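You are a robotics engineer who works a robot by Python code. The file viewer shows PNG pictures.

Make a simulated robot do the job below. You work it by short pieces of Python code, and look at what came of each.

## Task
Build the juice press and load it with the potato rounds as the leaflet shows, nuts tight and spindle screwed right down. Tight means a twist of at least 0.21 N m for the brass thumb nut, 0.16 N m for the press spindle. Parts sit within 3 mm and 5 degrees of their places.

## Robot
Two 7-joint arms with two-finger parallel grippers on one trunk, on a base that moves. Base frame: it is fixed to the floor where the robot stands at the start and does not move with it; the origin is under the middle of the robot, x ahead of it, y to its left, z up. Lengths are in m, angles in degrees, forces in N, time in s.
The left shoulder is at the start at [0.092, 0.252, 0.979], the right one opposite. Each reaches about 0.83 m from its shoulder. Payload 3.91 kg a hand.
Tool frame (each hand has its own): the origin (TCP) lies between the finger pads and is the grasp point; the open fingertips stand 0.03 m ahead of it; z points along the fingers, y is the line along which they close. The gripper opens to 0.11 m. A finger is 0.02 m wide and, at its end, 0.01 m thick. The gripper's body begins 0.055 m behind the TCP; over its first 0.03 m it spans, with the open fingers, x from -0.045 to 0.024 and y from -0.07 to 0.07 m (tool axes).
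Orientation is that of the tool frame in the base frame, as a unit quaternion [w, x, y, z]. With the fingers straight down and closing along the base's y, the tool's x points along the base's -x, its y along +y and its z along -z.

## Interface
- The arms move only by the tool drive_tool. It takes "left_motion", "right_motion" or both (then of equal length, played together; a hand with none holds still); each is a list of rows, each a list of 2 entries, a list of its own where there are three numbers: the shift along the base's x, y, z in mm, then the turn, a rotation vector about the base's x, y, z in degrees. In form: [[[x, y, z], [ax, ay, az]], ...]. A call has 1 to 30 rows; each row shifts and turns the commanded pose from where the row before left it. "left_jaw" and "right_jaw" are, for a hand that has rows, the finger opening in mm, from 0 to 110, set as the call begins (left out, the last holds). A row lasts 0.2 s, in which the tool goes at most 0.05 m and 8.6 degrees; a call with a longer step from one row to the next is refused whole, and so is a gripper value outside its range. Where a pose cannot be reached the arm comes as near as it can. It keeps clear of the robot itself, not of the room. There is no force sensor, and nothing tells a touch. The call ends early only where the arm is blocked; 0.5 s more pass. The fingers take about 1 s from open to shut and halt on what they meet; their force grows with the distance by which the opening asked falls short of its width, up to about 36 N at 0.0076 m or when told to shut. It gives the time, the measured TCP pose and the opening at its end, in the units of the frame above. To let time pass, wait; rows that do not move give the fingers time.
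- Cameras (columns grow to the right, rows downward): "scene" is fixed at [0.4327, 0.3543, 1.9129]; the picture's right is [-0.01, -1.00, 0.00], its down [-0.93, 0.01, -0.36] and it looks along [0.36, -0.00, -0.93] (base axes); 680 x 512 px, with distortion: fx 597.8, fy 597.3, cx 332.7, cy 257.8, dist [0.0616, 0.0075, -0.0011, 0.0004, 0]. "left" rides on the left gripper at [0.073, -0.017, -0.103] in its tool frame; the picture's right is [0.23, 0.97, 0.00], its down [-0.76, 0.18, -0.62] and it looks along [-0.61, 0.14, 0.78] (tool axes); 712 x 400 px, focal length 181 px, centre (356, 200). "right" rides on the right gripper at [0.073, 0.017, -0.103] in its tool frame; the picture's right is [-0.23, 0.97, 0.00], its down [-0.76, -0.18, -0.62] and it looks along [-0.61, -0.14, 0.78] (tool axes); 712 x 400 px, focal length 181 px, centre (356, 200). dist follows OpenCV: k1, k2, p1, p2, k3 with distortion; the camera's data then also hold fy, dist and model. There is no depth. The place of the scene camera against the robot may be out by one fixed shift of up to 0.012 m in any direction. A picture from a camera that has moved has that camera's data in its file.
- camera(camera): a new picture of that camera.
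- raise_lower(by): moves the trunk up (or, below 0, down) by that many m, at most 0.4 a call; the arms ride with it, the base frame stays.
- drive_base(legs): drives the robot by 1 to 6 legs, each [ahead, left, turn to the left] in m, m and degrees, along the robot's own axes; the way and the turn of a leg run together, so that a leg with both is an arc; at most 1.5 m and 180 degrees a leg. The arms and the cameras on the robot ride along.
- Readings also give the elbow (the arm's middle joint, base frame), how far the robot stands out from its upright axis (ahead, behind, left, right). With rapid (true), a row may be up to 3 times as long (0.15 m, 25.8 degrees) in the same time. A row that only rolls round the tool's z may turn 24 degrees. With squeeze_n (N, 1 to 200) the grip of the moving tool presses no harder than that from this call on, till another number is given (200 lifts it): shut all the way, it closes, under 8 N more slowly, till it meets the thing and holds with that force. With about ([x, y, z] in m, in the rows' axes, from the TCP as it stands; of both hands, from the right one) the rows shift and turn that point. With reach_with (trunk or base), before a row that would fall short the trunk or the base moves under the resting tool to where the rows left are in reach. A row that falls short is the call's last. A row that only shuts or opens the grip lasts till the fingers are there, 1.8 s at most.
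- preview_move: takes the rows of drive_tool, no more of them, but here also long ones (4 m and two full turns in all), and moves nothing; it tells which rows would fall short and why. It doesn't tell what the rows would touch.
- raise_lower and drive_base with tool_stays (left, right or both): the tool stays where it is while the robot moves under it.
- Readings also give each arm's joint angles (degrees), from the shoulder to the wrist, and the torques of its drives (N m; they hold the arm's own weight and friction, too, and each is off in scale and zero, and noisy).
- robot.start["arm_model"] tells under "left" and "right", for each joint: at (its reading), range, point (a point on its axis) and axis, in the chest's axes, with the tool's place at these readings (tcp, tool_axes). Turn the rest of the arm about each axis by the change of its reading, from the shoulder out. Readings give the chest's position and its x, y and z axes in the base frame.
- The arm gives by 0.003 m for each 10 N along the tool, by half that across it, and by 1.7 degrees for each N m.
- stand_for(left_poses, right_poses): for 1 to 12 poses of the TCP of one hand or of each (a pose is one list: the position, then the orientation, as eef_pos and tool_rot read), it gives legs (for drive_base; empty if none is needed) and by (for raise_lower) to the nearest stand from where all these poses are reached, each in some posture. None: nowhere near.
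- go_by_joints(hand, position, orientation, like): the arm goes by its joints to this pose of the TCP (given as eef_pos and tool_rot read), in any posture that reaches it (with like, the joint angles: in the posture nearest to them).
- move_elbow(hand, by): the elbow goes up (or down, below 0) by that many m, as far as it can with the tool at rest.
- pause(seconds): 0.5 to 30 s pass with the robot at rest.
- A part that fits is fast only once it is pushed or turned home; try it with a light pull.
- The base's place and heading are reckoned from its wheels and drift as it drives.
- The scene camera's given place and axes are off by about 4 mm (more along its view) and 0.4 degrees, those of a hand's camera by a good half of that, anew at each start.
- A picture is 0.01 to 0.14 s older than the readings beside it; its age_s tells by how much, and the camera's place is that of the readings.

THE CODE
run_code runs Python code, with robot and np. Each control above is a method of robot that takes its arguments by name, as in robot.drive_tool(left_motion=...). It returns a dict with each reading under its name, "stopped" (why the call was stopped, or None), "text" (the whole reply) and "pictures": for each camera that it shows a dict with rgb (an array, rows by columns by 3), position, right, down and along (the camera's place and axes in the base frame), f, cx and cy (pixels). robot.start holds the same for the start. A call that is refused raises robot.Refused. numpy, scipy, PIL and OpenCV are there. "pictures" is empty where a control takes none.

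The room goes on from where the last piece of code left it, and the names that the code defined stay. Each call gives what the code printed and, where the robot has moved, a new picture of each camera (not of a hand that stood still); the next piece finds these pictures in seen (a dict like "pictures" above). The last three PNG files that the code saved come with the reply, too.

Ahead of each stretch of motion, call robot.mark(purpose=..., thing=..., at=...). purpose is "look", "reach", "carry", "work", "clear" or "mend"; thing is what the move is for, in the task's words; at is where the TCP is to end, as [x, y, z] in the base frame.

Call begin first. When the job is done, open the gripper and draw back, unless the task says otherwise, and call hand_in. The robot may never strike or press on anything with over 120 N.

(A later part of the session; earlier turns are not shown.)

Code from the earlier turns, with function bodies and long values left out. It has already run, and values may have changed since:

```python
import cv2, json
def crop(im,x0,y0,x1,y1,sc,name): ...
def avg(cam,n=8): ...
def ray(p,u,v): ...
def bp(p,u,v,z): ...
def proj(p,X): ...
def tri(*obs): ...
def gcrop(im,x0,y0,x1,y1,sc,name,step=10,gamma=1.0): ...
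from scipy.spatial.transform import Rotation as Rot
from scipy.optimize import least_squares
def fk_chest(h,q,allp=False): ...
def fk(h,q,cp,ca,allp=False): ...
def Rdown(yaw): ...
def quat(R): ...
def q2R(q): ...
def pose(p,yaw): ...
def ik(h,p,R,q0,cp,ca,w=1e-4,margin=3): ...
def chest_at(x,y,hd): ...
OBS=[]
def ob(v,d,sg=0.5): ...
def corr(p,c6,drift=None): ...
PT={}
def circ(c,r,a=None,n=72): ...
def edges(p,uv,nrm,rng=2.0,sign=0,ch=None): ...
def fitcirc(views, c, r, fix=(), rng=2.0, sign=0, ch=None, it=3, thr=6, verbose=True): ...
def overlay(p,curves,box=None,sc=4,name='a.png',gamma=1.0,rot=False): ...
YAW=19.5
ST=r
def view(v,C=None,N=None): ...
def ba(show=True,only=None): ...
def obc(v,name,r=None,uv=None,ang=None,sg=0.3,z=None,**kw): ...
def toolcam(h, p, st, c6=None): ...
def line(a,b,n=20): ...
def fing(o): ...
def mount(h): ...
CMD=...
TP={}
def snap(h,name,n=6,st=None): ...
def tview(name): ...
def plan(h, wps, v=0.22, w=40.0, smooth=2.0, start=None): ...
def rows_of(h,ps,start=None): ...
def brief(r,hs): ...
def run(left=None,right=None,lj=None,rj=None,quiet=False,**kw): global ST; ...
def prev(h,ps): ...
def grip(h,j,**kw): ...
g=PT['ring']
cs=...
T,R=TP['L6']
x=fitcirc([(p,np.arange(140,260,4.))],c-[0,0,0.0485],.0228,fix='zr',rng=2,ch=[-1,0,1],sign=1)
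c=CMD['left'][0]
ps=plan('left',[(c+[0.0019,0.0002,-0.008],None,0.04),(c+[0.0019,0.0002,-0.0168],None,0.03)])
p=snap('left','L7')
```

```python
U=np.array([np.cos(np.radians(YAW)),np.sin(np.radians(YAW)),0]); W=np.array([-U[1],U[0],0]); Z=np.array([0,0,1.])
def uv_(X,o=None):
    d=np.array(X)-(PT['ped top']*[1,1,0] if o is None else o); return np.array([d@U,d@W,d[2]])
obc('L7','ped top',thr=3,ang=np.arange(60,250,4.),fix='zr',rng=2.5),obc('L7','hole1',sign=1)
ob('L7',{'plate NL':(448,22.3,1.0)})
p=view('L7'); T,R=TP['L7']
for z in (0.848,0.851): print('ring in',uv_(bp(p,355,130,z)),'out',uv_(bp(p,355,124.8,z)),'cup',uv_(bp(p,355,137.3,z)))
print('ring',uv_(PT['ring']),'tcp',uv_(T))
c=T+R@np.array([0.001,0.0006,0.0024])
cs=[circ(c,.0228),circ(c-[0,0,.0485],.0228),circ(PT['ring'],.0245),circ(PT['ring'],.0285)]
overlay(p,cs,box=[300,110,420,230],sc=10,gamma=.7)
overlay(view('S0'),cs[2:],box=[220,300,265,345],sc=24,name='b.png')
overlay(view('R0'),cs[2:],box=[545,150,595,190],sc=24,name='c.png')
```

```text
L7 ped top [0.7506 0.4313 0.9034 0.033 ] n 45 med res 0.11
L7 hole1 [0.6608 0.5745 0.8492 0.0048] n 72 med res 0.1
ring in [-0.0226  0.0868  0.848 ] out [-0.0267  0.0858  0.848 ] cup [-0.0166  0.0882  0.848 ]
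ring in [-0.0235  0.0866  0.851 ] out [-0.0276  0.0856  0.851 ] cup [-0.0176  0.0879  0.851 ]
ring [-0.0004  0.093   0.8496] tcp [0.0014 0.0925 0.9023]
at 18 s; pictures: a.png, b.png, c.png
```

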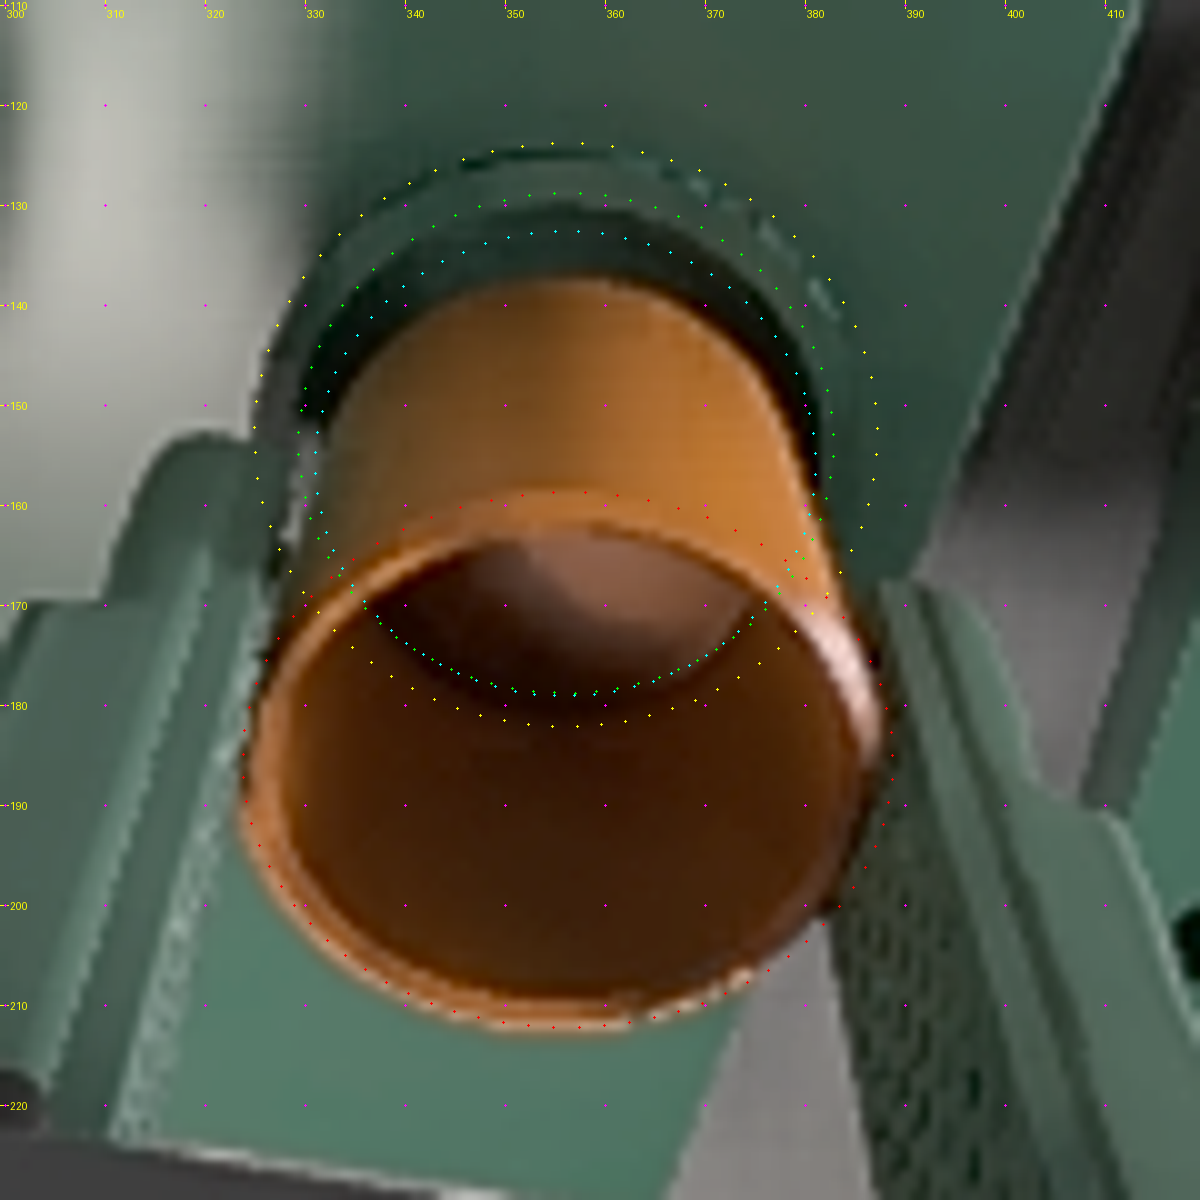

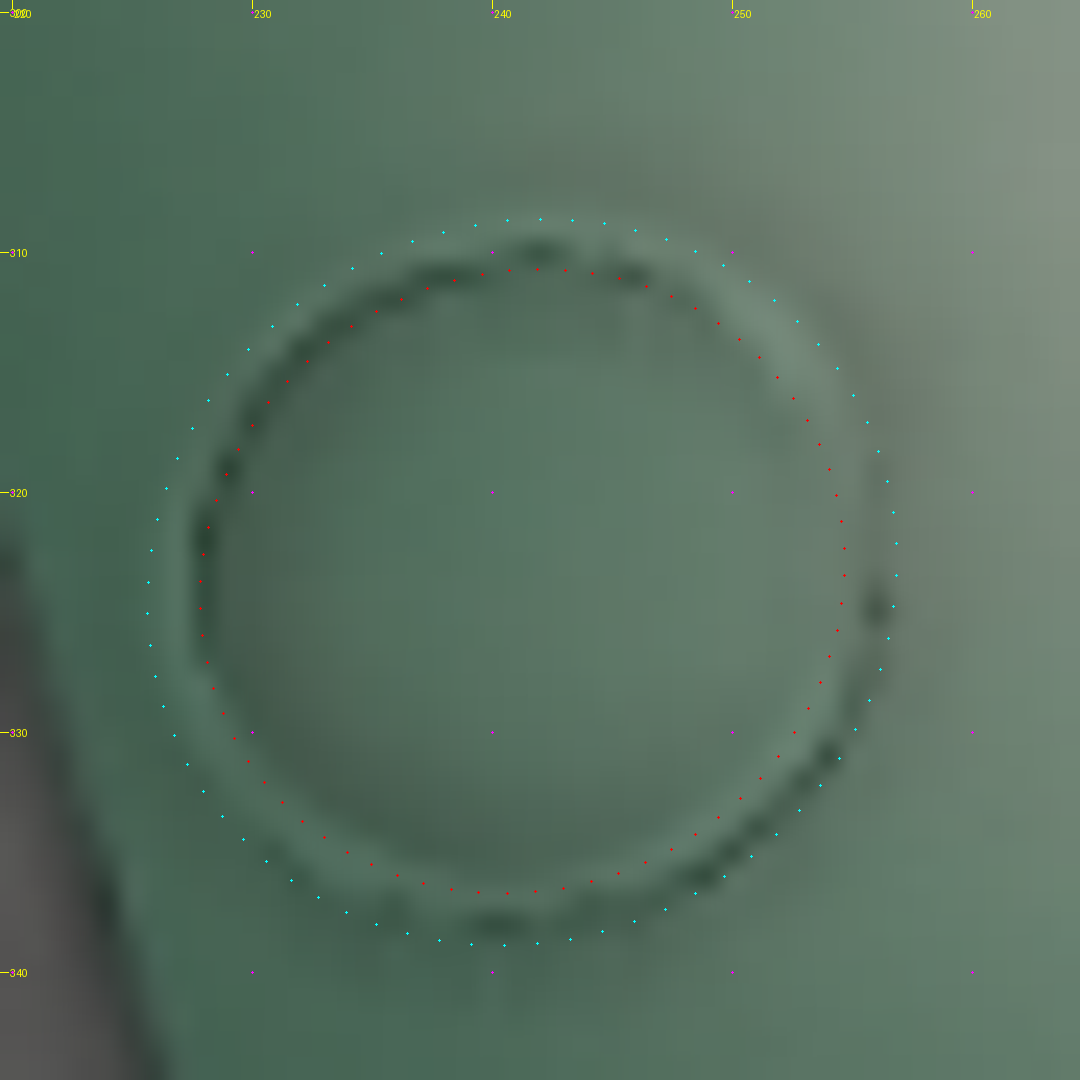

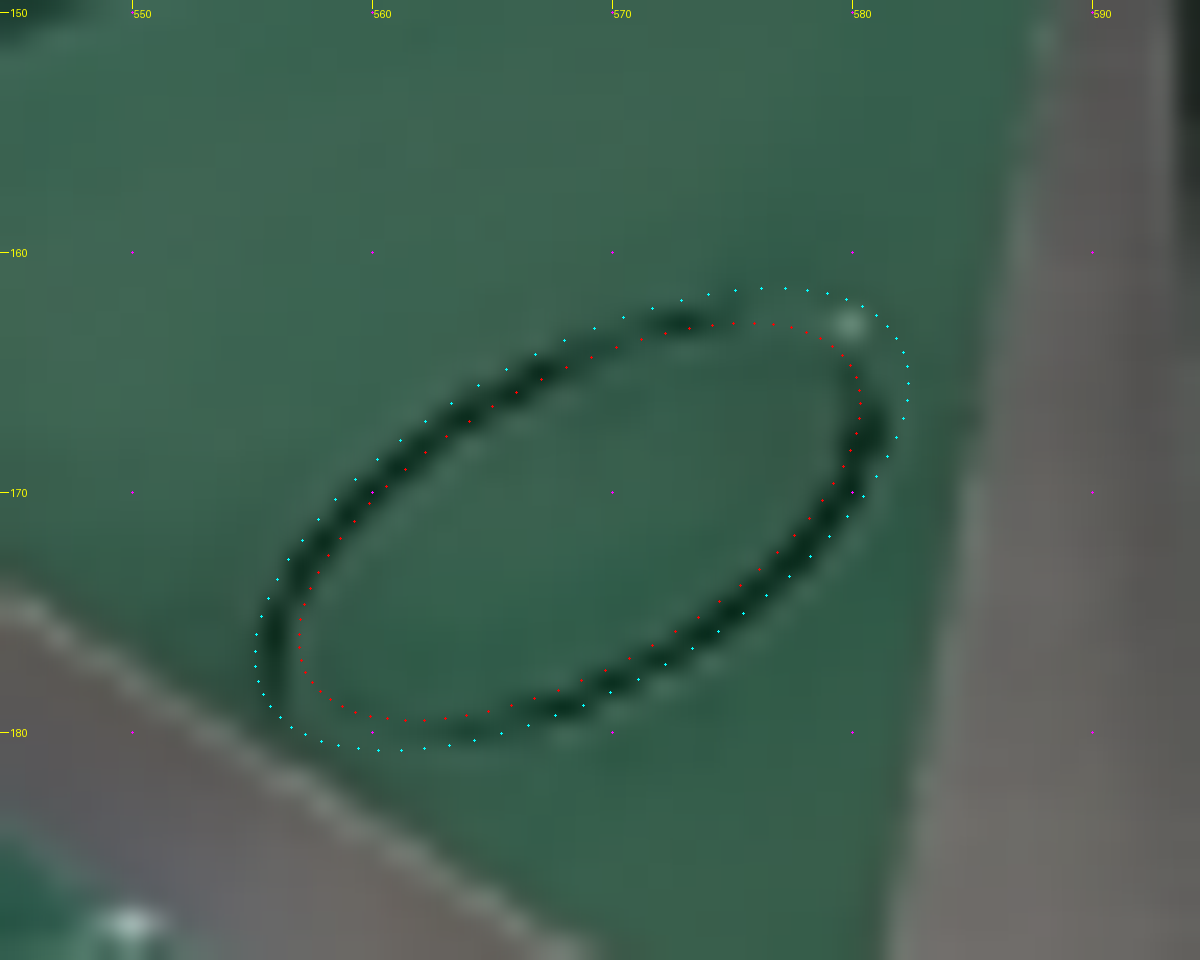

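```python
ba(only=['ring','plate NL','plate FL','plate NR','ped top','holeM','mat NL','cup top'])
cs=[]
for v in ('L6','L7'):
    p=view(v)
    x=fitcirc([(p,np.arange(95,235,4.))],[*PT['ped top'][:2],0.848],.0355,fix='xy',rng=2.5,thr=2); cs.append(circ(x[:3],x[3]))
    x=fitcirc([(p,np.arange(95,235,4.))],[*PT['ped top'][:2],0.901],.0355,fix='xy',rng=1.5,thr=2); cs.append(circ(x[:3],x[3]))
overlay(view('L7'),cs[2:],box=[120,0,320,220],sc=6,gamma=.7)
T,A,P=fk('left',ST['left_joint angles'],np.array(ST['chest position']),ST['chest axes'],True)
def jac(h,st):
    q=np.array(st[h+'_joint angles']);cp=np.array(st['chest position']);ca=st['chest axes'];T,A=fk(h,q,cp,ca);J=[]
    for i in range(7):
        d=np.zeros(7);d[i]=0.01;T2,A2=fk(h,q+d,cp,ca);J.append(np.r_[T2-T,Rot.from_matrix(A2@A.T).as_rotvec()]/np.radians(.01))
    return np.array(J)
J=jac('left',ST); dt=np.array(ST['left_joint torques'])-[18.99,-0.13,9.57,0.57,-0.03,0.1,0.03]
print(J.round(2)); wgt=np.array([1/.6,1/.6,1/.4,1/.4,1/.05,1/.05,1/.03])
w_=np.linalg.lstsq(J*wgt[:,None],-dt*wgt,rcond=None)[0]; print('F on tool',w_[:3],'M',w_[3:])
Rb=avg('right',6); gcrop(Rb['rgb'],300,0,460,160,7,'b.png')
overlay(view('R0'),[circ(PT['cup top'],.0228),circ([*PT['cup top'][:2],0.834],.0228)],sc=20,name='c.png')
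```

```text
cup top [0.8699 0.6649 0.8813] [1.7 1.6 2. ]
holeM [0.7293 0.6127 0.8491] [1.7 1.6 1.7]
mat NL [0.5559 0.5926 0.8331] [1.8 1.7 1.9]
ped top [0.7515 0.4312 0.9029] [1.6 1.5 1.8]
plate FL [0.8018 0.5857 0.8477] [1.7 1.6 2. ]
plate NL [0.6155 0.5194 0.848 ] [1.7 1.6 2. ]
plate NR [0.6787 0.3428 0.8467] [1.7 1.7 2.1]
ring [0.72   0.5187 0.8493] [1.7 1.6 2. ]
scene [-0.4  3.3 -0.2 -2.6 -2.6 -6.1]
left [-2.5  3.6 -0.8  0.2  0.2  0.9]
right [-2.9 -2.1  0.4 -0.5 -0.3 -0.5]
drift [ 5.9 -0.4  3.1]
L3 [ 0.4  0.4 -0.7 -0.1 -0.2 -0. ]
L4 [ 0.4  0.   0.2  0.1 -0.6  0. ]
L6 [-0.5 -0.3  0.5 -0.1  0.2  0.1]
L7 [-0.4  0.   0.1  0.   0.4 -0. ]
rms 0.4608044992266786
big ('L2', 'ped top', 171, 87.5, 0.5) [0.7905 2.183 ]
[0.7515 0.4312 0.8489 0.0357] n 30 med res 0.09
[0.7515 0.4312 0.9012 0.0357] n 34 med res 0.15
[0.7515 0.4312 0.8493 0.0357] n 32 med res 0.09
[0.7515 0.4312 0.9016 0.0357] n 32 med res 0.2
[[ 0.26  0.09  0.36  0.33 -0.94 -0.  ]
 [ 0.04  0.4  -0.    0.01  0.01  1.  ]
 [ 0.2  -0.18  0.31 -0.68 -0.73  0.01]
 [-0.29 -0.19  0.03 -0.19  0.16 -0.97]
 [-0.17 -0.07 -0.   -0.39  0.89  0.22]
 [ 0.08 -0.17 -0.   -0.92 -0.4  -0.  ]
 [ 0.   -0.   -0.   -0.   -0.    1.  ]]
F on tool [-7.7695  2.976  15.1099] M [-0.4761 -1.0718  0.0048]
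at 18 s; pictures: a.png, b.png, c.png
```

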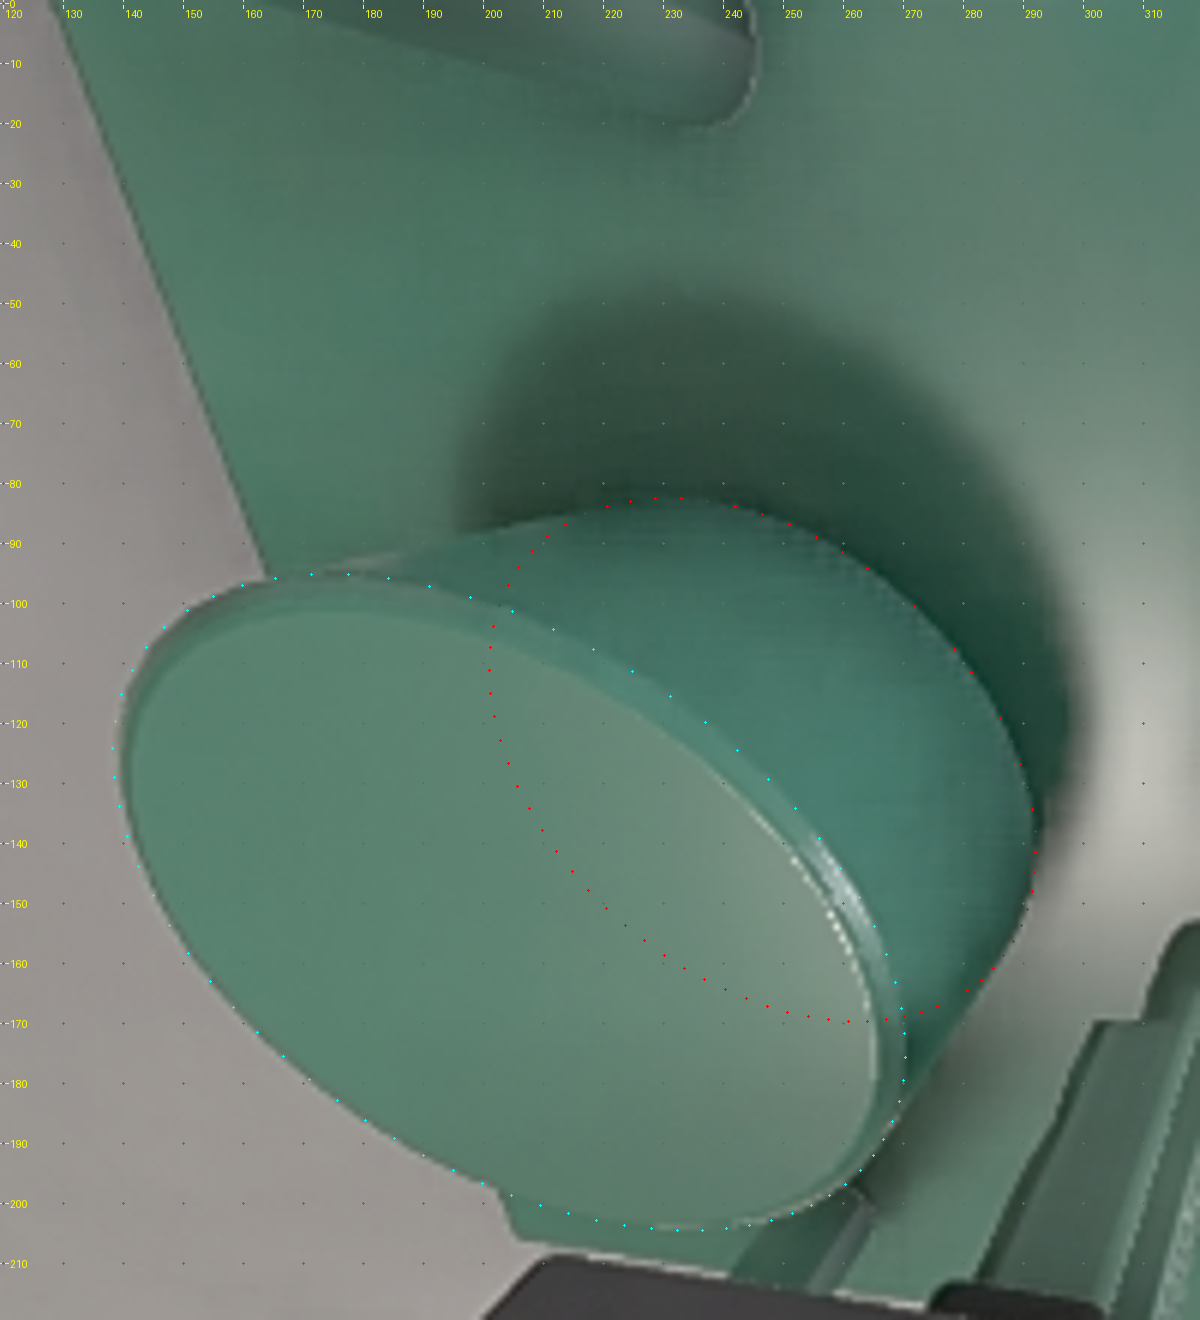

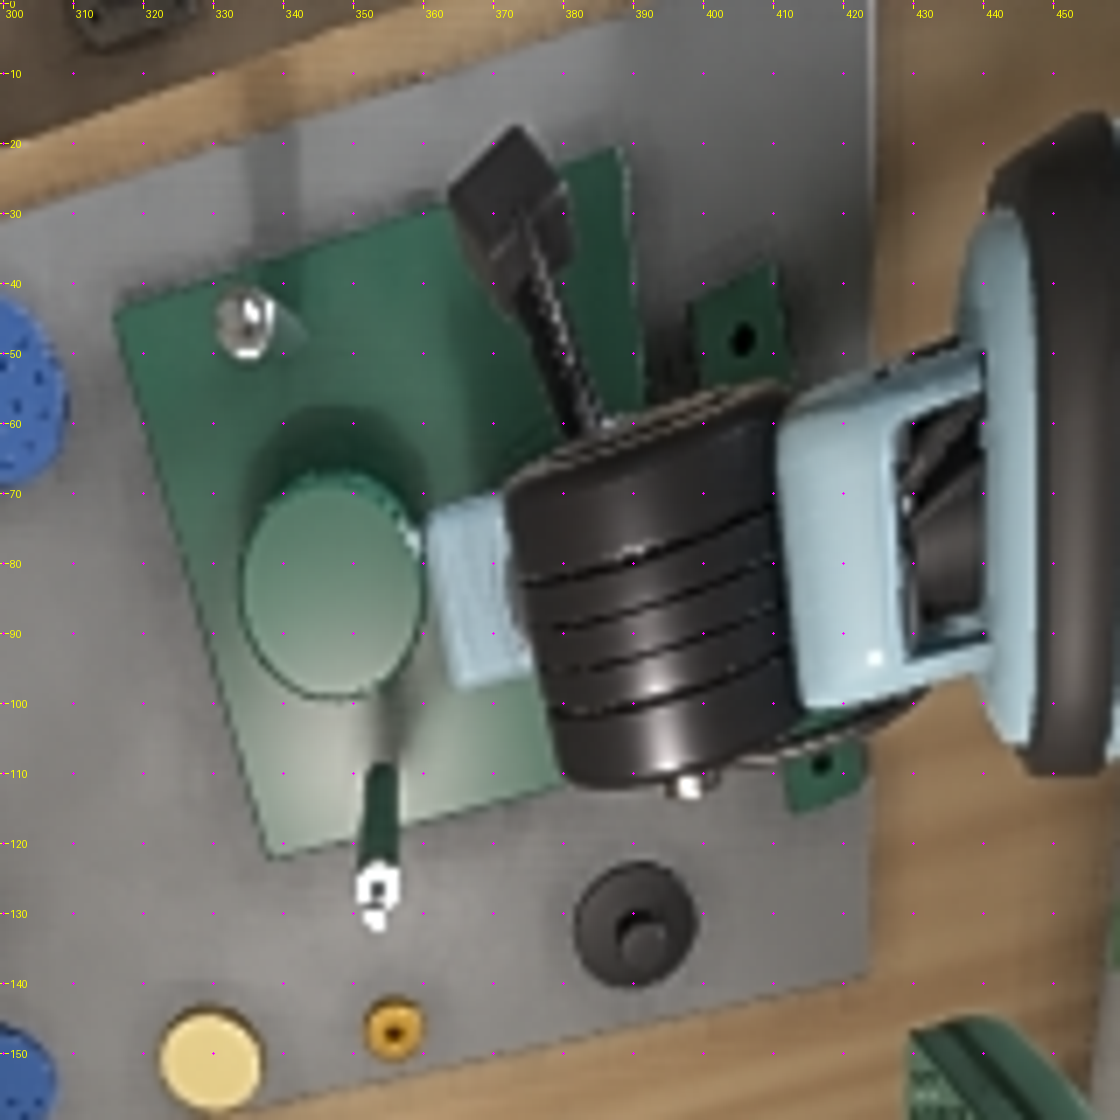

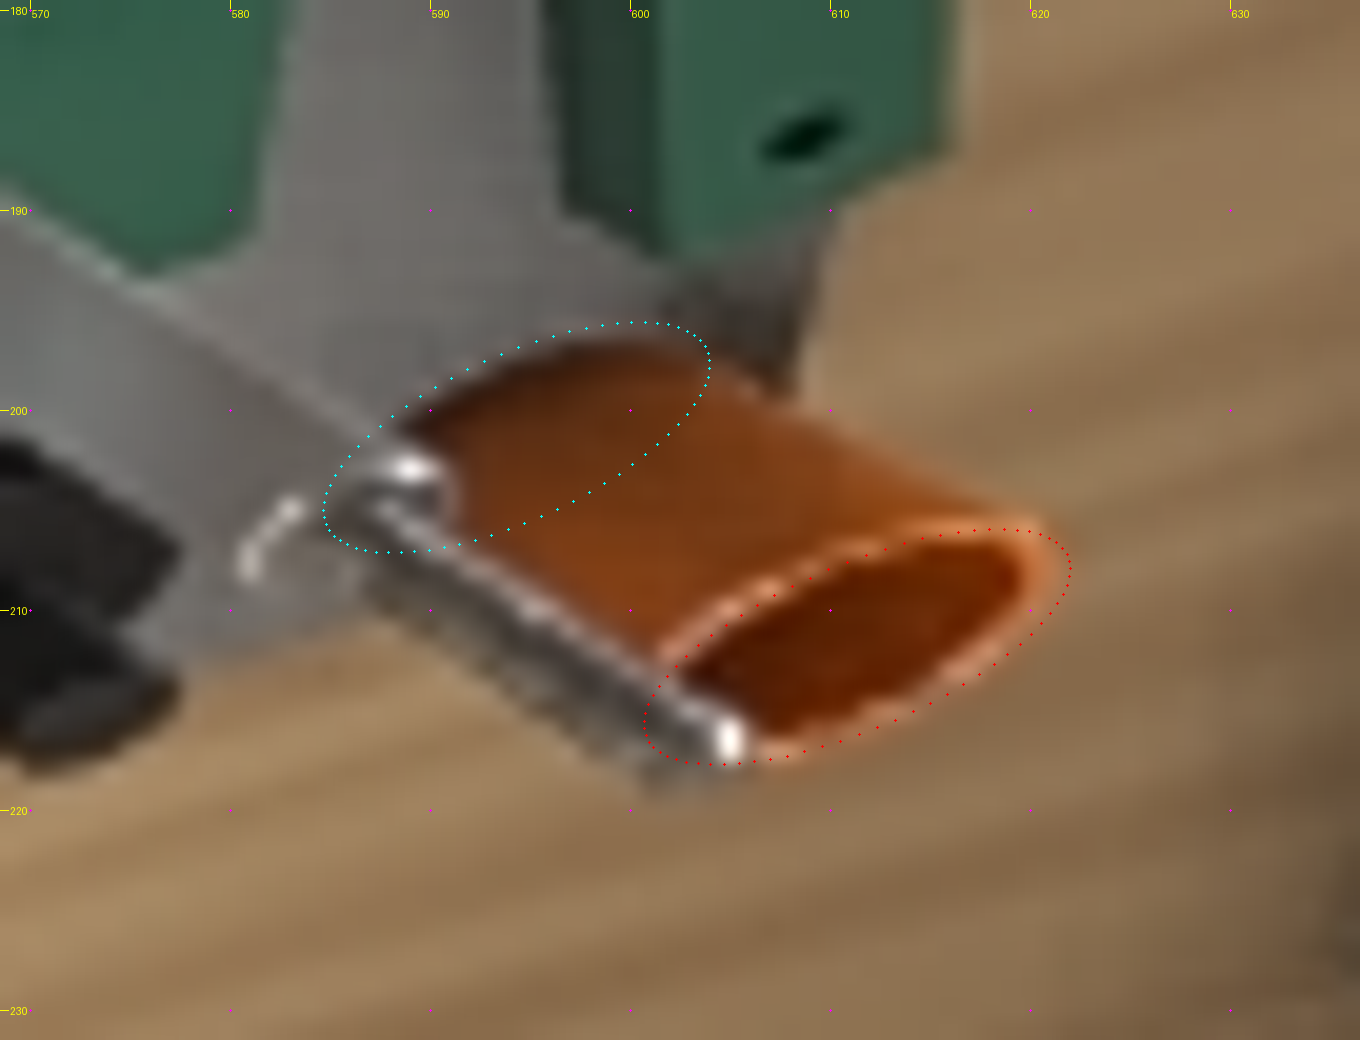

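```python
robot.mark(purpose='clear',thing='cup',at=[0.77,0.69,1.07])
c=CMD['left'][0]
run(left=[(c+[0,0,0.003],CMD['left'][1])],lj=60,quiet=True)
ps=plan('left',[(c+[0,0,0.055],None,0.15),((0.77,0.69,1.07),-35)])
run(left=ps,lj=60)
p=snap('left','L8')
x=fitcirc([p],[*PT['ring'][:2],0.898],.0203,fix='r',sign=1,rng=2.5)
overlay(p,[circ(x[:3],x[3]),circ([*PT['ring'][:2],0.8505],.028),circ(PT['ped top'],.033)],sc=None)
ps=plan('right',[((0.87,0.27,1.08),YAW),((0.88,0.26,0.98),YAW)]); prev('right',ps)
```

```text
t 21.9 stopped None
  left [0.7688, 0.6898, 1.0709] open 0.0602 q [125.6, 43.8, -93.8, 97.3, 99.7, -93.9, -0.9] tau [19.43, -2.33, 9.81, -1.74, 0.01, 0.06, 0.07]
L8 TCP [0.7686 0.6908 1.0701] cam-cmd [-1.5  1.8 -0.8] eef-cmd [-1.2 -0.2  0.9] rot-cmd [ 0.26 -0.2  -0.05] open 0.0602
[0.7216 0.516  0.8908 0.0203] n 72 med res 0.2
every row is in reach
at 22 s; pictures: scene, left, a.png
```

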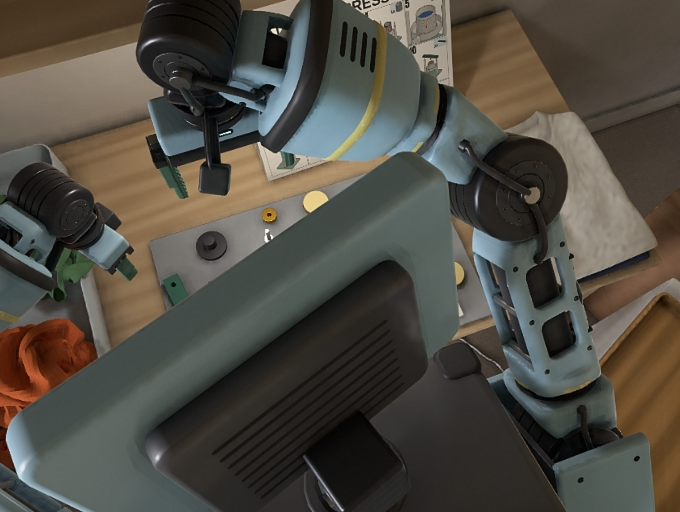

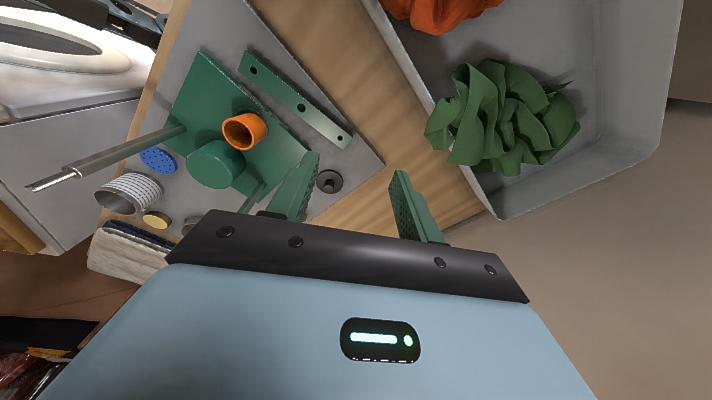

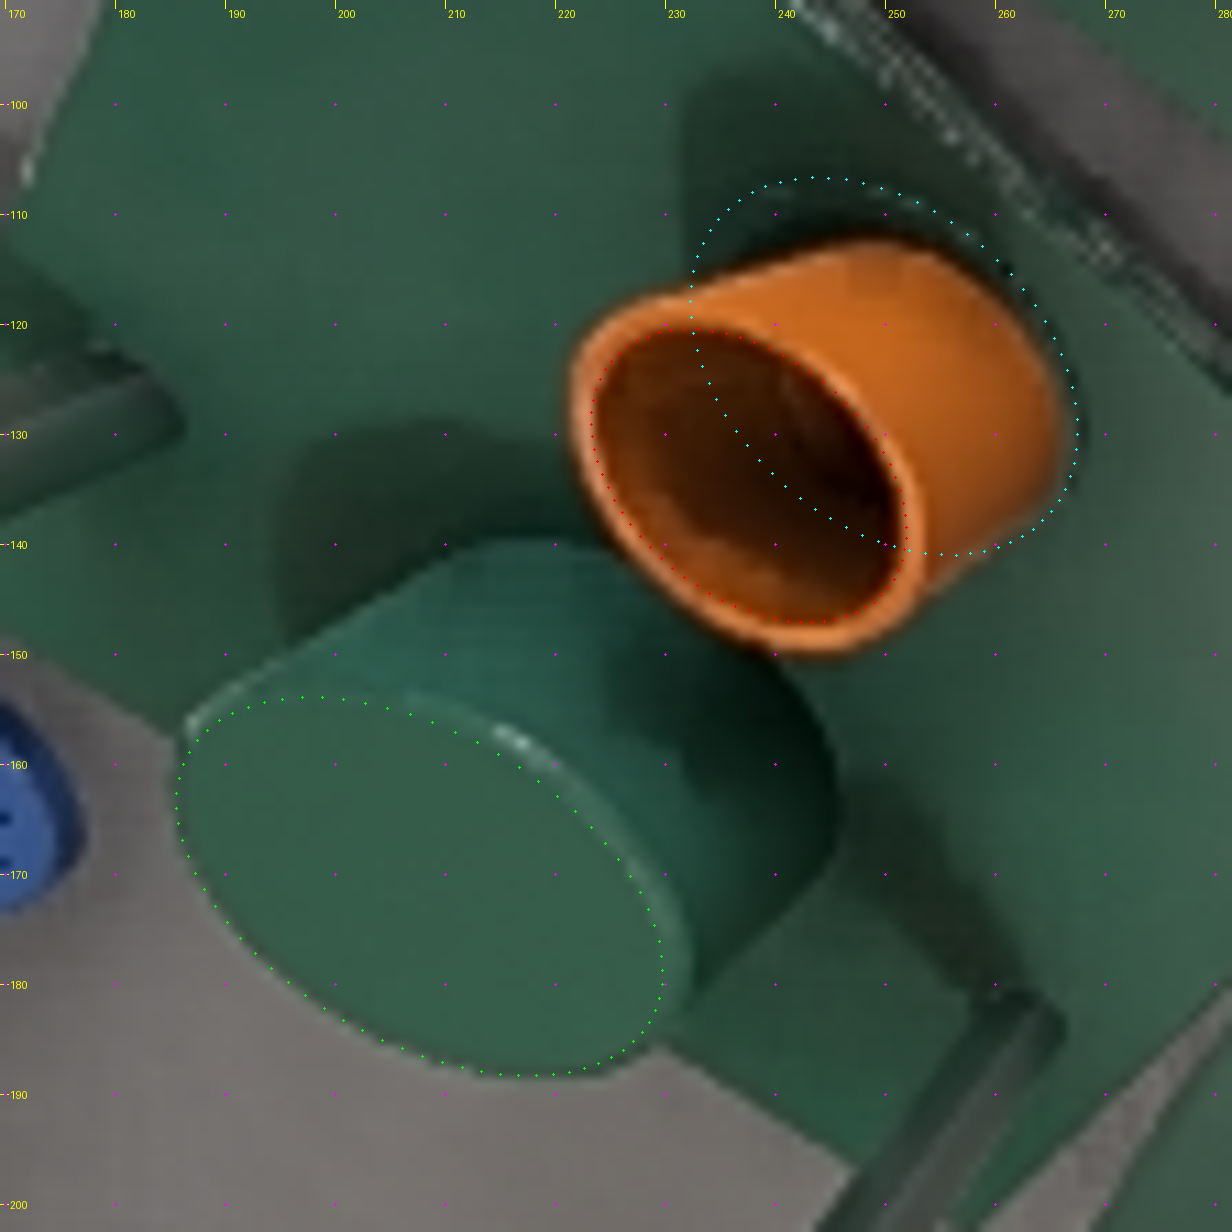

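```python
cs=[obc('L8','hole1',sign=1),obc('L8','holeM',sign=1),obc('L8','hole2',sign=1),obc('L8','potato',sign=-1),obc('L8','knob top',thr=3)]
p=view('L8')
overlay(p,cs+[np.array([PT[k] for k in PT if k.startswith('p') or k.startswith('mat')])],box=[10,40,400,240],sc=5)
CMD['right']=[(np.array(ST['right_eef_pos'])+CMD['right'][0]*2)/3,CMD['right'][1]]
p=snap('right','R3')
overlay(p,[circ([*PT['ring'][:2],0.897],.0203),circ([*PT['ring'][:2],0.8505],.028),circ(PT['ped top'],.033)],sc=None,name='b.png')
```

```text
L8 hole1 [0.6611 0.5756 0.8488 0.0046] n 72 med res 0.1
L8 holeM [0.7293 0.6129 0.8491 0.0065] n 72 med res 0.1
L8 hole2 [0.7974 0.6503 0.8492 0.0047] n 72 med res 0.08
L8 potato [0.8171 0.1266 0.8465 0.0252] n 72 med res 0.1
L8 knob top [0.8799 0.5864 0.8667 0.0108] n 65 med res 0.3
R3 TCP [0.7639 0.458  1.3606] cam-cmd [-1.  -0.2 -2.4] eef-cmd [-0.1 -0.2 -0.8] rot-cmd [-0.09 -0.   -0.09] open 0.1101
at 22 s; pictures: a.png, b.png
```

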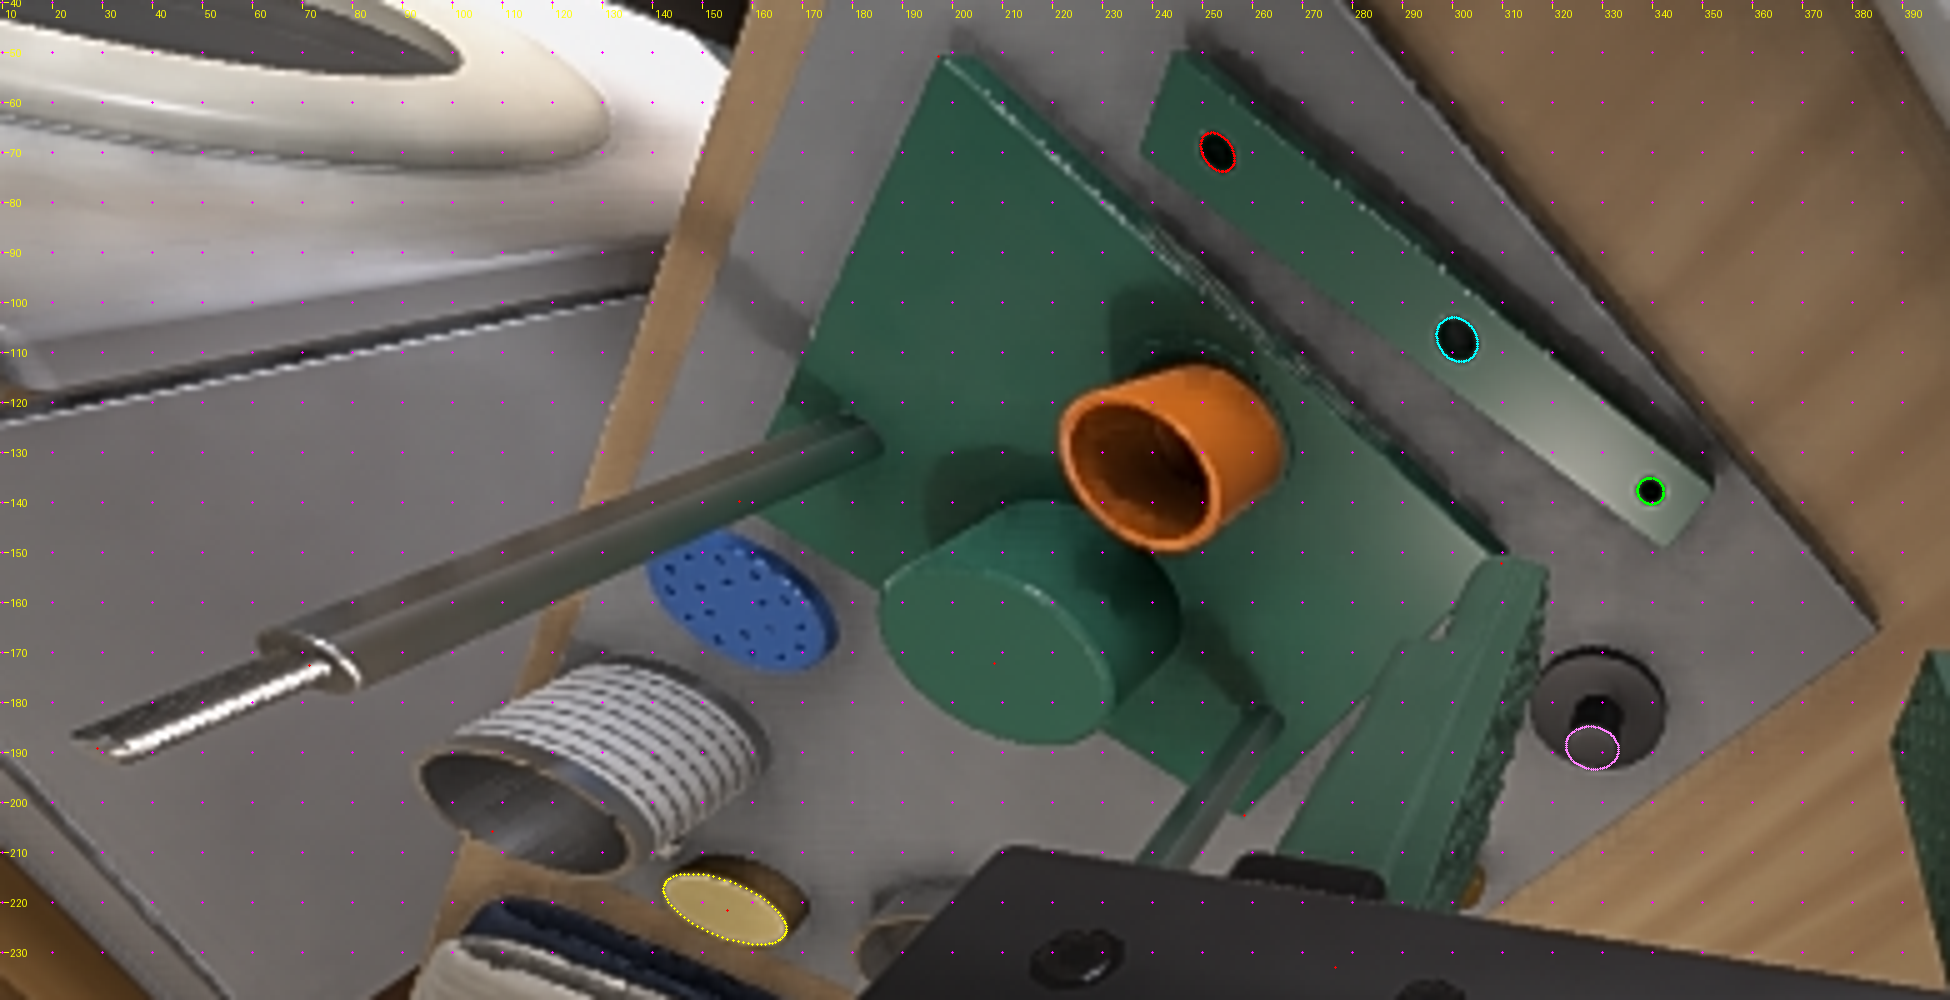

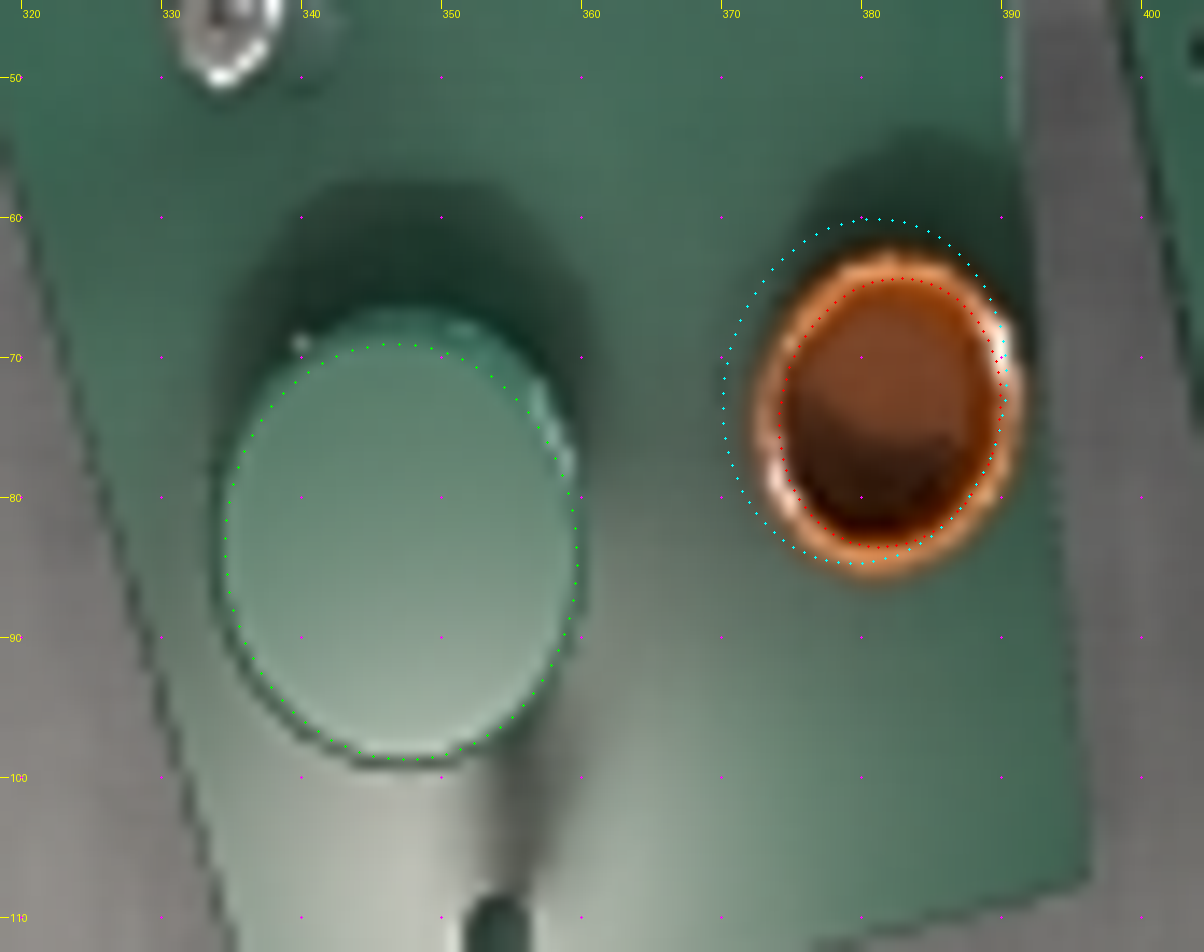

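```python
ob('L8',{'plate NL':(198,51,0.7),'plate FR':(257.7,202,0.7),'postN sh':(71.3,172,0.7),'postN top':(29,188.8,1)})
obc('L8','ped top',thr=3,ang=np.arange(180,360,4.),fix='z',r=.034)
OBS.pop()
for n in ('pot1','potato','hole1','holeM','ped top'): obc('R3',n)
ba(only=['ring','plate NL','plate FL','plate NR','plate FR','ped top','holeM','mat NL','cup top','postN sh','postF sh','postN top','postF top'])
p=view('L8');q=view('R3')
x=fitcirc([p,q],[*PT['ring'][:2],0.897],.0203,sign=1,rng=2); print(uv_(x[:3]),uv_(PT['ring']))
cs=[circ(x[:3],x[3])]
for z in (0.849,0.853):
    y=fitcirc([(p,np.arange(5,150,4.))],[*PT['ring'][:2],z],.021,fix='z',ch=[-1,0,1],sign=-1,rng=3) if False else fitcirc([(p,np.arange(5,150,4.))],[*PT['ring'][:2],z],.021,fix='z',ch=[1,-1,0],sign=-1,rng=3); print(uv_(y[:3]))
cs+=[circ(y[:3],y[3]),circ([*x[:2],0.849],.0228),circ([*PT['ring'][:2],0.851],.028)]
overlay(p,cs,sc=None,gamma=.7)
p=view('L3'); overlay(p,[circ(PT['cup top'],.0228),circ([*PT['cup top'][:2],0.833],.0228)],sc=None,name='b.png',gamma=.7)
p=view('S0'); overlay(p,[circ(PT['cup top'],.0228),circ([*PT['cup top'][:2],0.833],.0228)],sc=None,name='c.png',gamma=.7)
```

```text
L8 ped top [0.7511 0.434  0.9029 0.0356] n 45 med res 0.11
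R3 pot1 [0.9679 0.3825 0.847  0.0252] n 72 med res 0.1
R3 potato [0.8167 0.1262 0.8465 0.0253] n 72 med res 0.1
R3 hole1 [0.6602 0.5747 0.8488 0.0045] n 72 med res 0.02
R3 holeM [0.7283 0.6121 0.8491 0.0066] n 72 med res 0.1
R3 ped top [0.7509 0.4305 0.9029 0.0331] n 66 med res 0.1
cup top [0.8702 0.6651 0.8814] [1.  0.9 2. ]
holeM [0.7295 0.6127 0.8492] [0.9 0.9 1.7]
mat NL [0.5562 0.5927 0.833 ] [1.1 1.2 1.9]
ped top [0.7518 0.4313 0.903 ] [1.  0.9 1.7]
plate FL [0.802  0.5858 0.8477] [1. 1. 2.]
plate FR [0.8654 0.409  0.8463] [1.5 1.3 3. ]
plate NL [0.6158 0.5195 0.8479] [1.  1.  1.8]
plate NR [0.6789 0.3429 0.8469] [1.2 1.1 2.1]
postF sh [0.8251 0.4574 1.0035] [1.1 1.  1.7]
postF top [0.8256 0.4578 1.0341] [1.1 1.  1.7]
postN sh [0.6788 0.4057 1.0037] [1.  1.  1.6]
postN top [0.6782 0.4057 1.0347] [1.  1.  1.5]
ring [0.7202 0.5188 0.8493] [1. 1. 2.]
scene [ 0.1  3.6 -0.1 -2.9 -2.5 -5.9]
left [-2.3  3.5 -1.   0.1  0.5  1. ]
right [-3.7 -2.4  0.5 -0.1 -0.3 -0.4]
drift [ 5.7 -0.3  3.3]
L6 [-0.5 -0.4  0.5 -0.1  0.1  0.1]
L7 [-0.4  0.   0.1  0.   0.4 -0. ]
L8 [ 0.1  0.  -0.3 -0.   0.1 -0. ]
R3 [-0.5  0.2  0.3  0.1  0.1  0.1]
rms 0.44645211030474685
big ('L2', 'ped top', 171, 87.5, 0.5) [0.8482 2.2365]
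[0.7213 0.5194 0.8959 0.02  ] n 144 med res 0.11
[0.0007 0.0932 0.8959] [-0.0005  0.093   0.8493]
[0.7236 0.5187 0.849  0.0229] n 37 med res 0.1
[0.0026 0.0918 0.849 ]
[0.7232 0.5211 0.853  0.0227] n 37 med res 0.08
[0.0031 0.0942 0.853 ]
at 22 s; pictures: a.png, b.png, c.png
```

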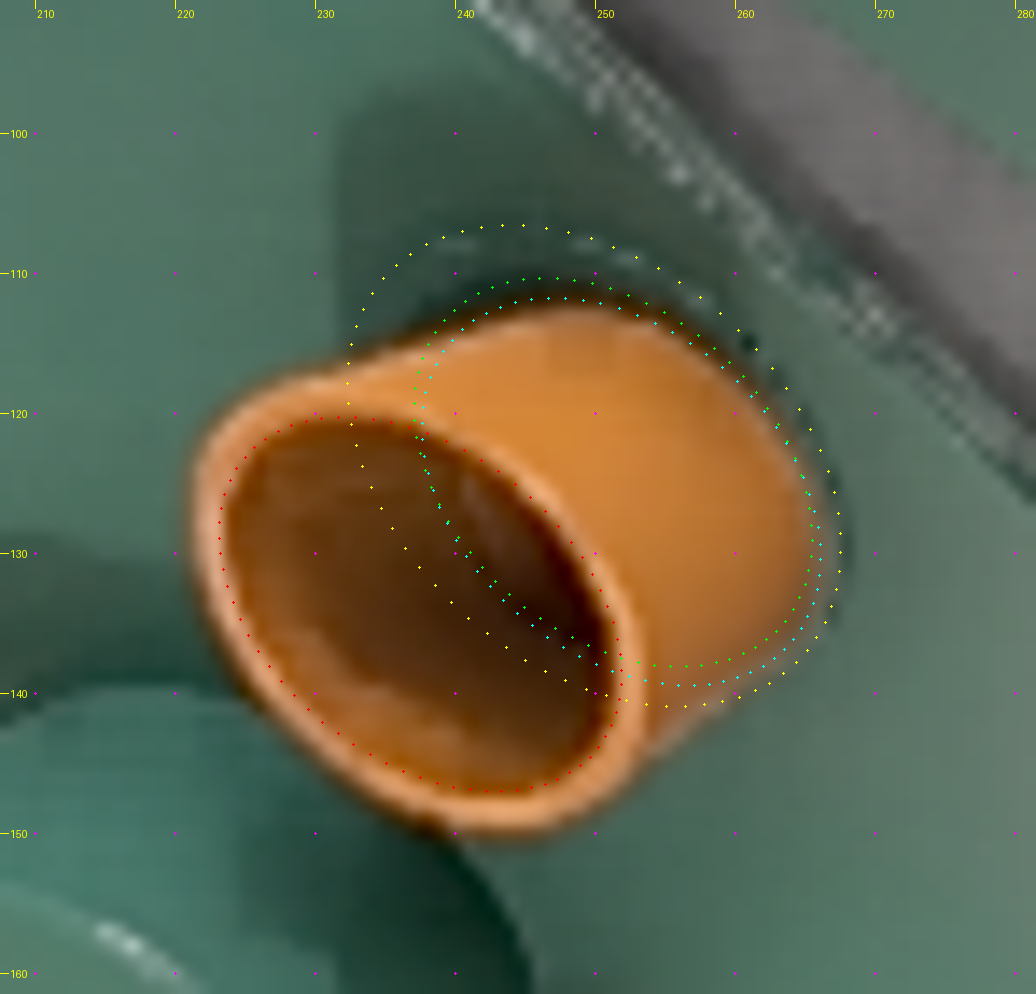

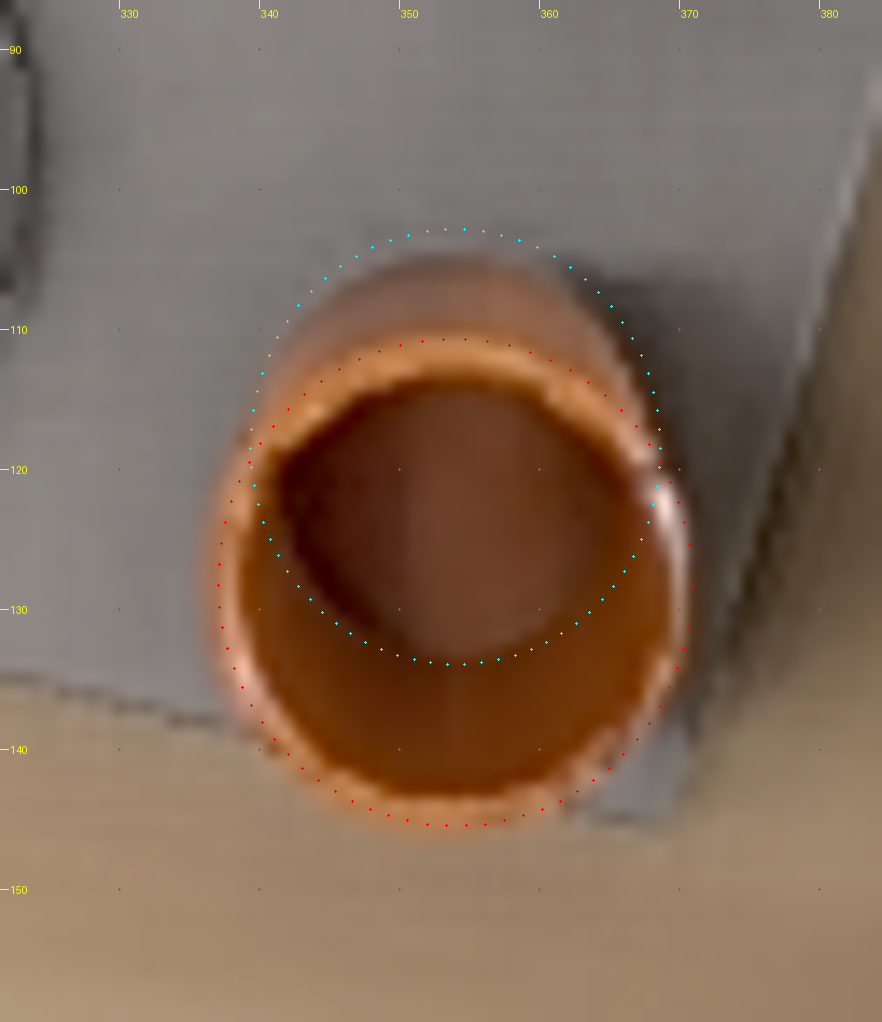

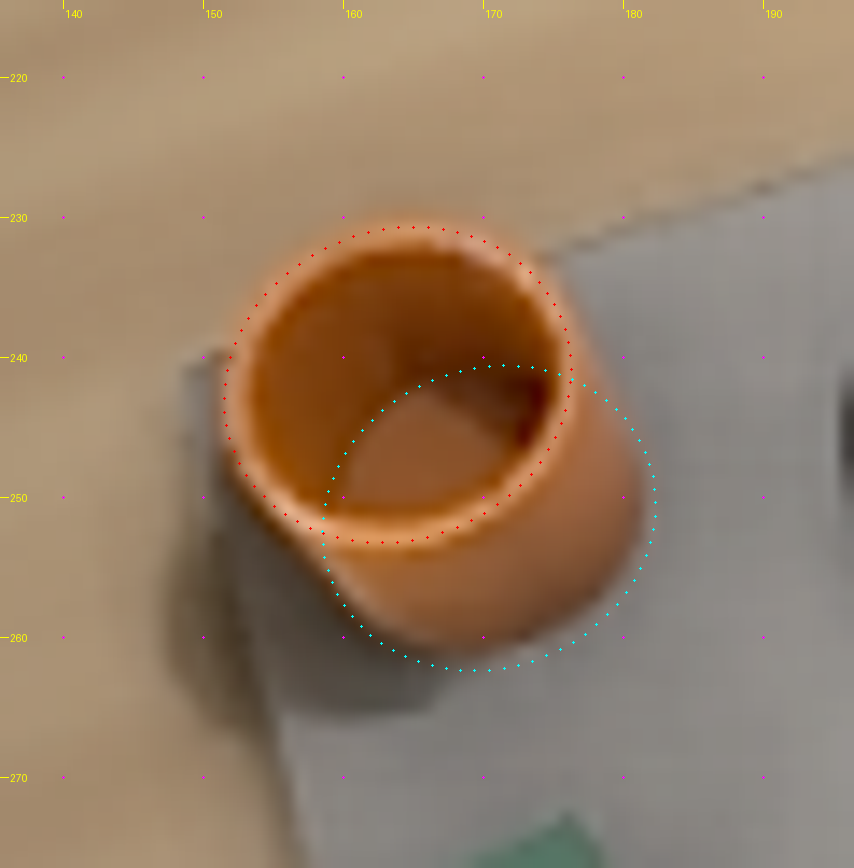

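```python
def hull_edges(p,P3,ch,rng=2.5,n=90,thr=5):
    uv=proj(p,P3); H=cv2.convexHull(uv.astype(np.float32))[:,0].astype(float); H=np.vstack([H,H[:1]])
    L=np.r_[0,np.cumsum(np.linalg.norm(np.diff(H,axis=0),axis=1))]; t=np.linspace(0,L[-1],n,endpoint=False)
    f=lambda t:np.stack([np.interp(t%L[-1],L,H[:,i]) for i in(0,1)],-1)
    a=f(t); tg=f(t+.7)-f(t-.7); nr=np.stack([tg[:,1],-tg[:,0]],-1); nr/=np.linalg.norm(nr,axis=1)[:,None]; nr*=np.sign(((a-uv.mean(0))*nr).sum(1))[:,None]
    e,g=edges(p,a,nr,rng,-1,ch); return e[g>thr],nr[g>thr]
def hull_res(p,P3,e,nr):
    uv=proj(p,P3); return (uv@nr.T).max(0)-(e*nr).sum(1)
def cupP(c,tilt,r1,r0,h,hc):
    P=np.vstack([circ([0,0,h],r1),circ([0,0,hc],r1),circ([0,0,0],r0)]); return P@Rot.from_rotvec([tilt[0],tilt[1],0]).as_matrix().T+c
ch=[1,-.6,-.4]
vs=[view(v) for v in('S0','R2','L3','L4')]
x=np.array([*PT['cup top'][:2],0.833,.023,.0205,.0485,.01])
mk=lambda x:cupP(x[:3],(0,0),*x[3:7])
for it in range(3):
    E=[hull_edges(p,mk(x),ch) for p in vs]
    o=least_squares(lambda x:np.r_[np.concatenate([hull_res(p,mk(x),*e) for p,e in zip(vs,E)]),(x[2]-.833)/.0002],x,loss='cauchy',f_scale=.4,x_scale=.001); x=o.x
print(x,np.median(abs(o.fun))); shp=x[3:7]
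overlay(vs[3],[mk(x)],sc=None,name='b.png',gamma=.7)
for vs in ([view('L8'),view('R3')],[view('L8')]):
  y=np.array([*PT['ring'][:2],0.849,0,0]); mk=lambda y:cupP(y[:3],y[3:],*shp)
  for it in range(3):
    E=[hull_edges(p,mk(y),ch) for p in vs]
    o=least_squares(lambda y:np.r_[np.concatenate([hull_res(p,mk(y),*e) for p,e in zip(vs,E)]),(y[2]-.849)/.002],y,loss='cauchy',f_scale=.4,x_scale=[.001]*3+[.02]*2); y=o.x
  print(uv_(y[:3]),np.degrees(y[3:]),np.median(abs(o.fun)))
overlay(vs[0],[mk(y)],sc=None,gamma=.7)
```

```text
[0.8718 0.6655 0.833  0.0235 0.0219 0.039  0.0453] 0.20357116203436476
[0.0041 0.0947 0.8513] [ 4.8946 -3.046 ] 0.22629110040497835
[0.0041 0.0948 0.8523] [ 3.09   -3.0233] 0.10052427040733392
at 22 s; pictures: b.png, a.png
```

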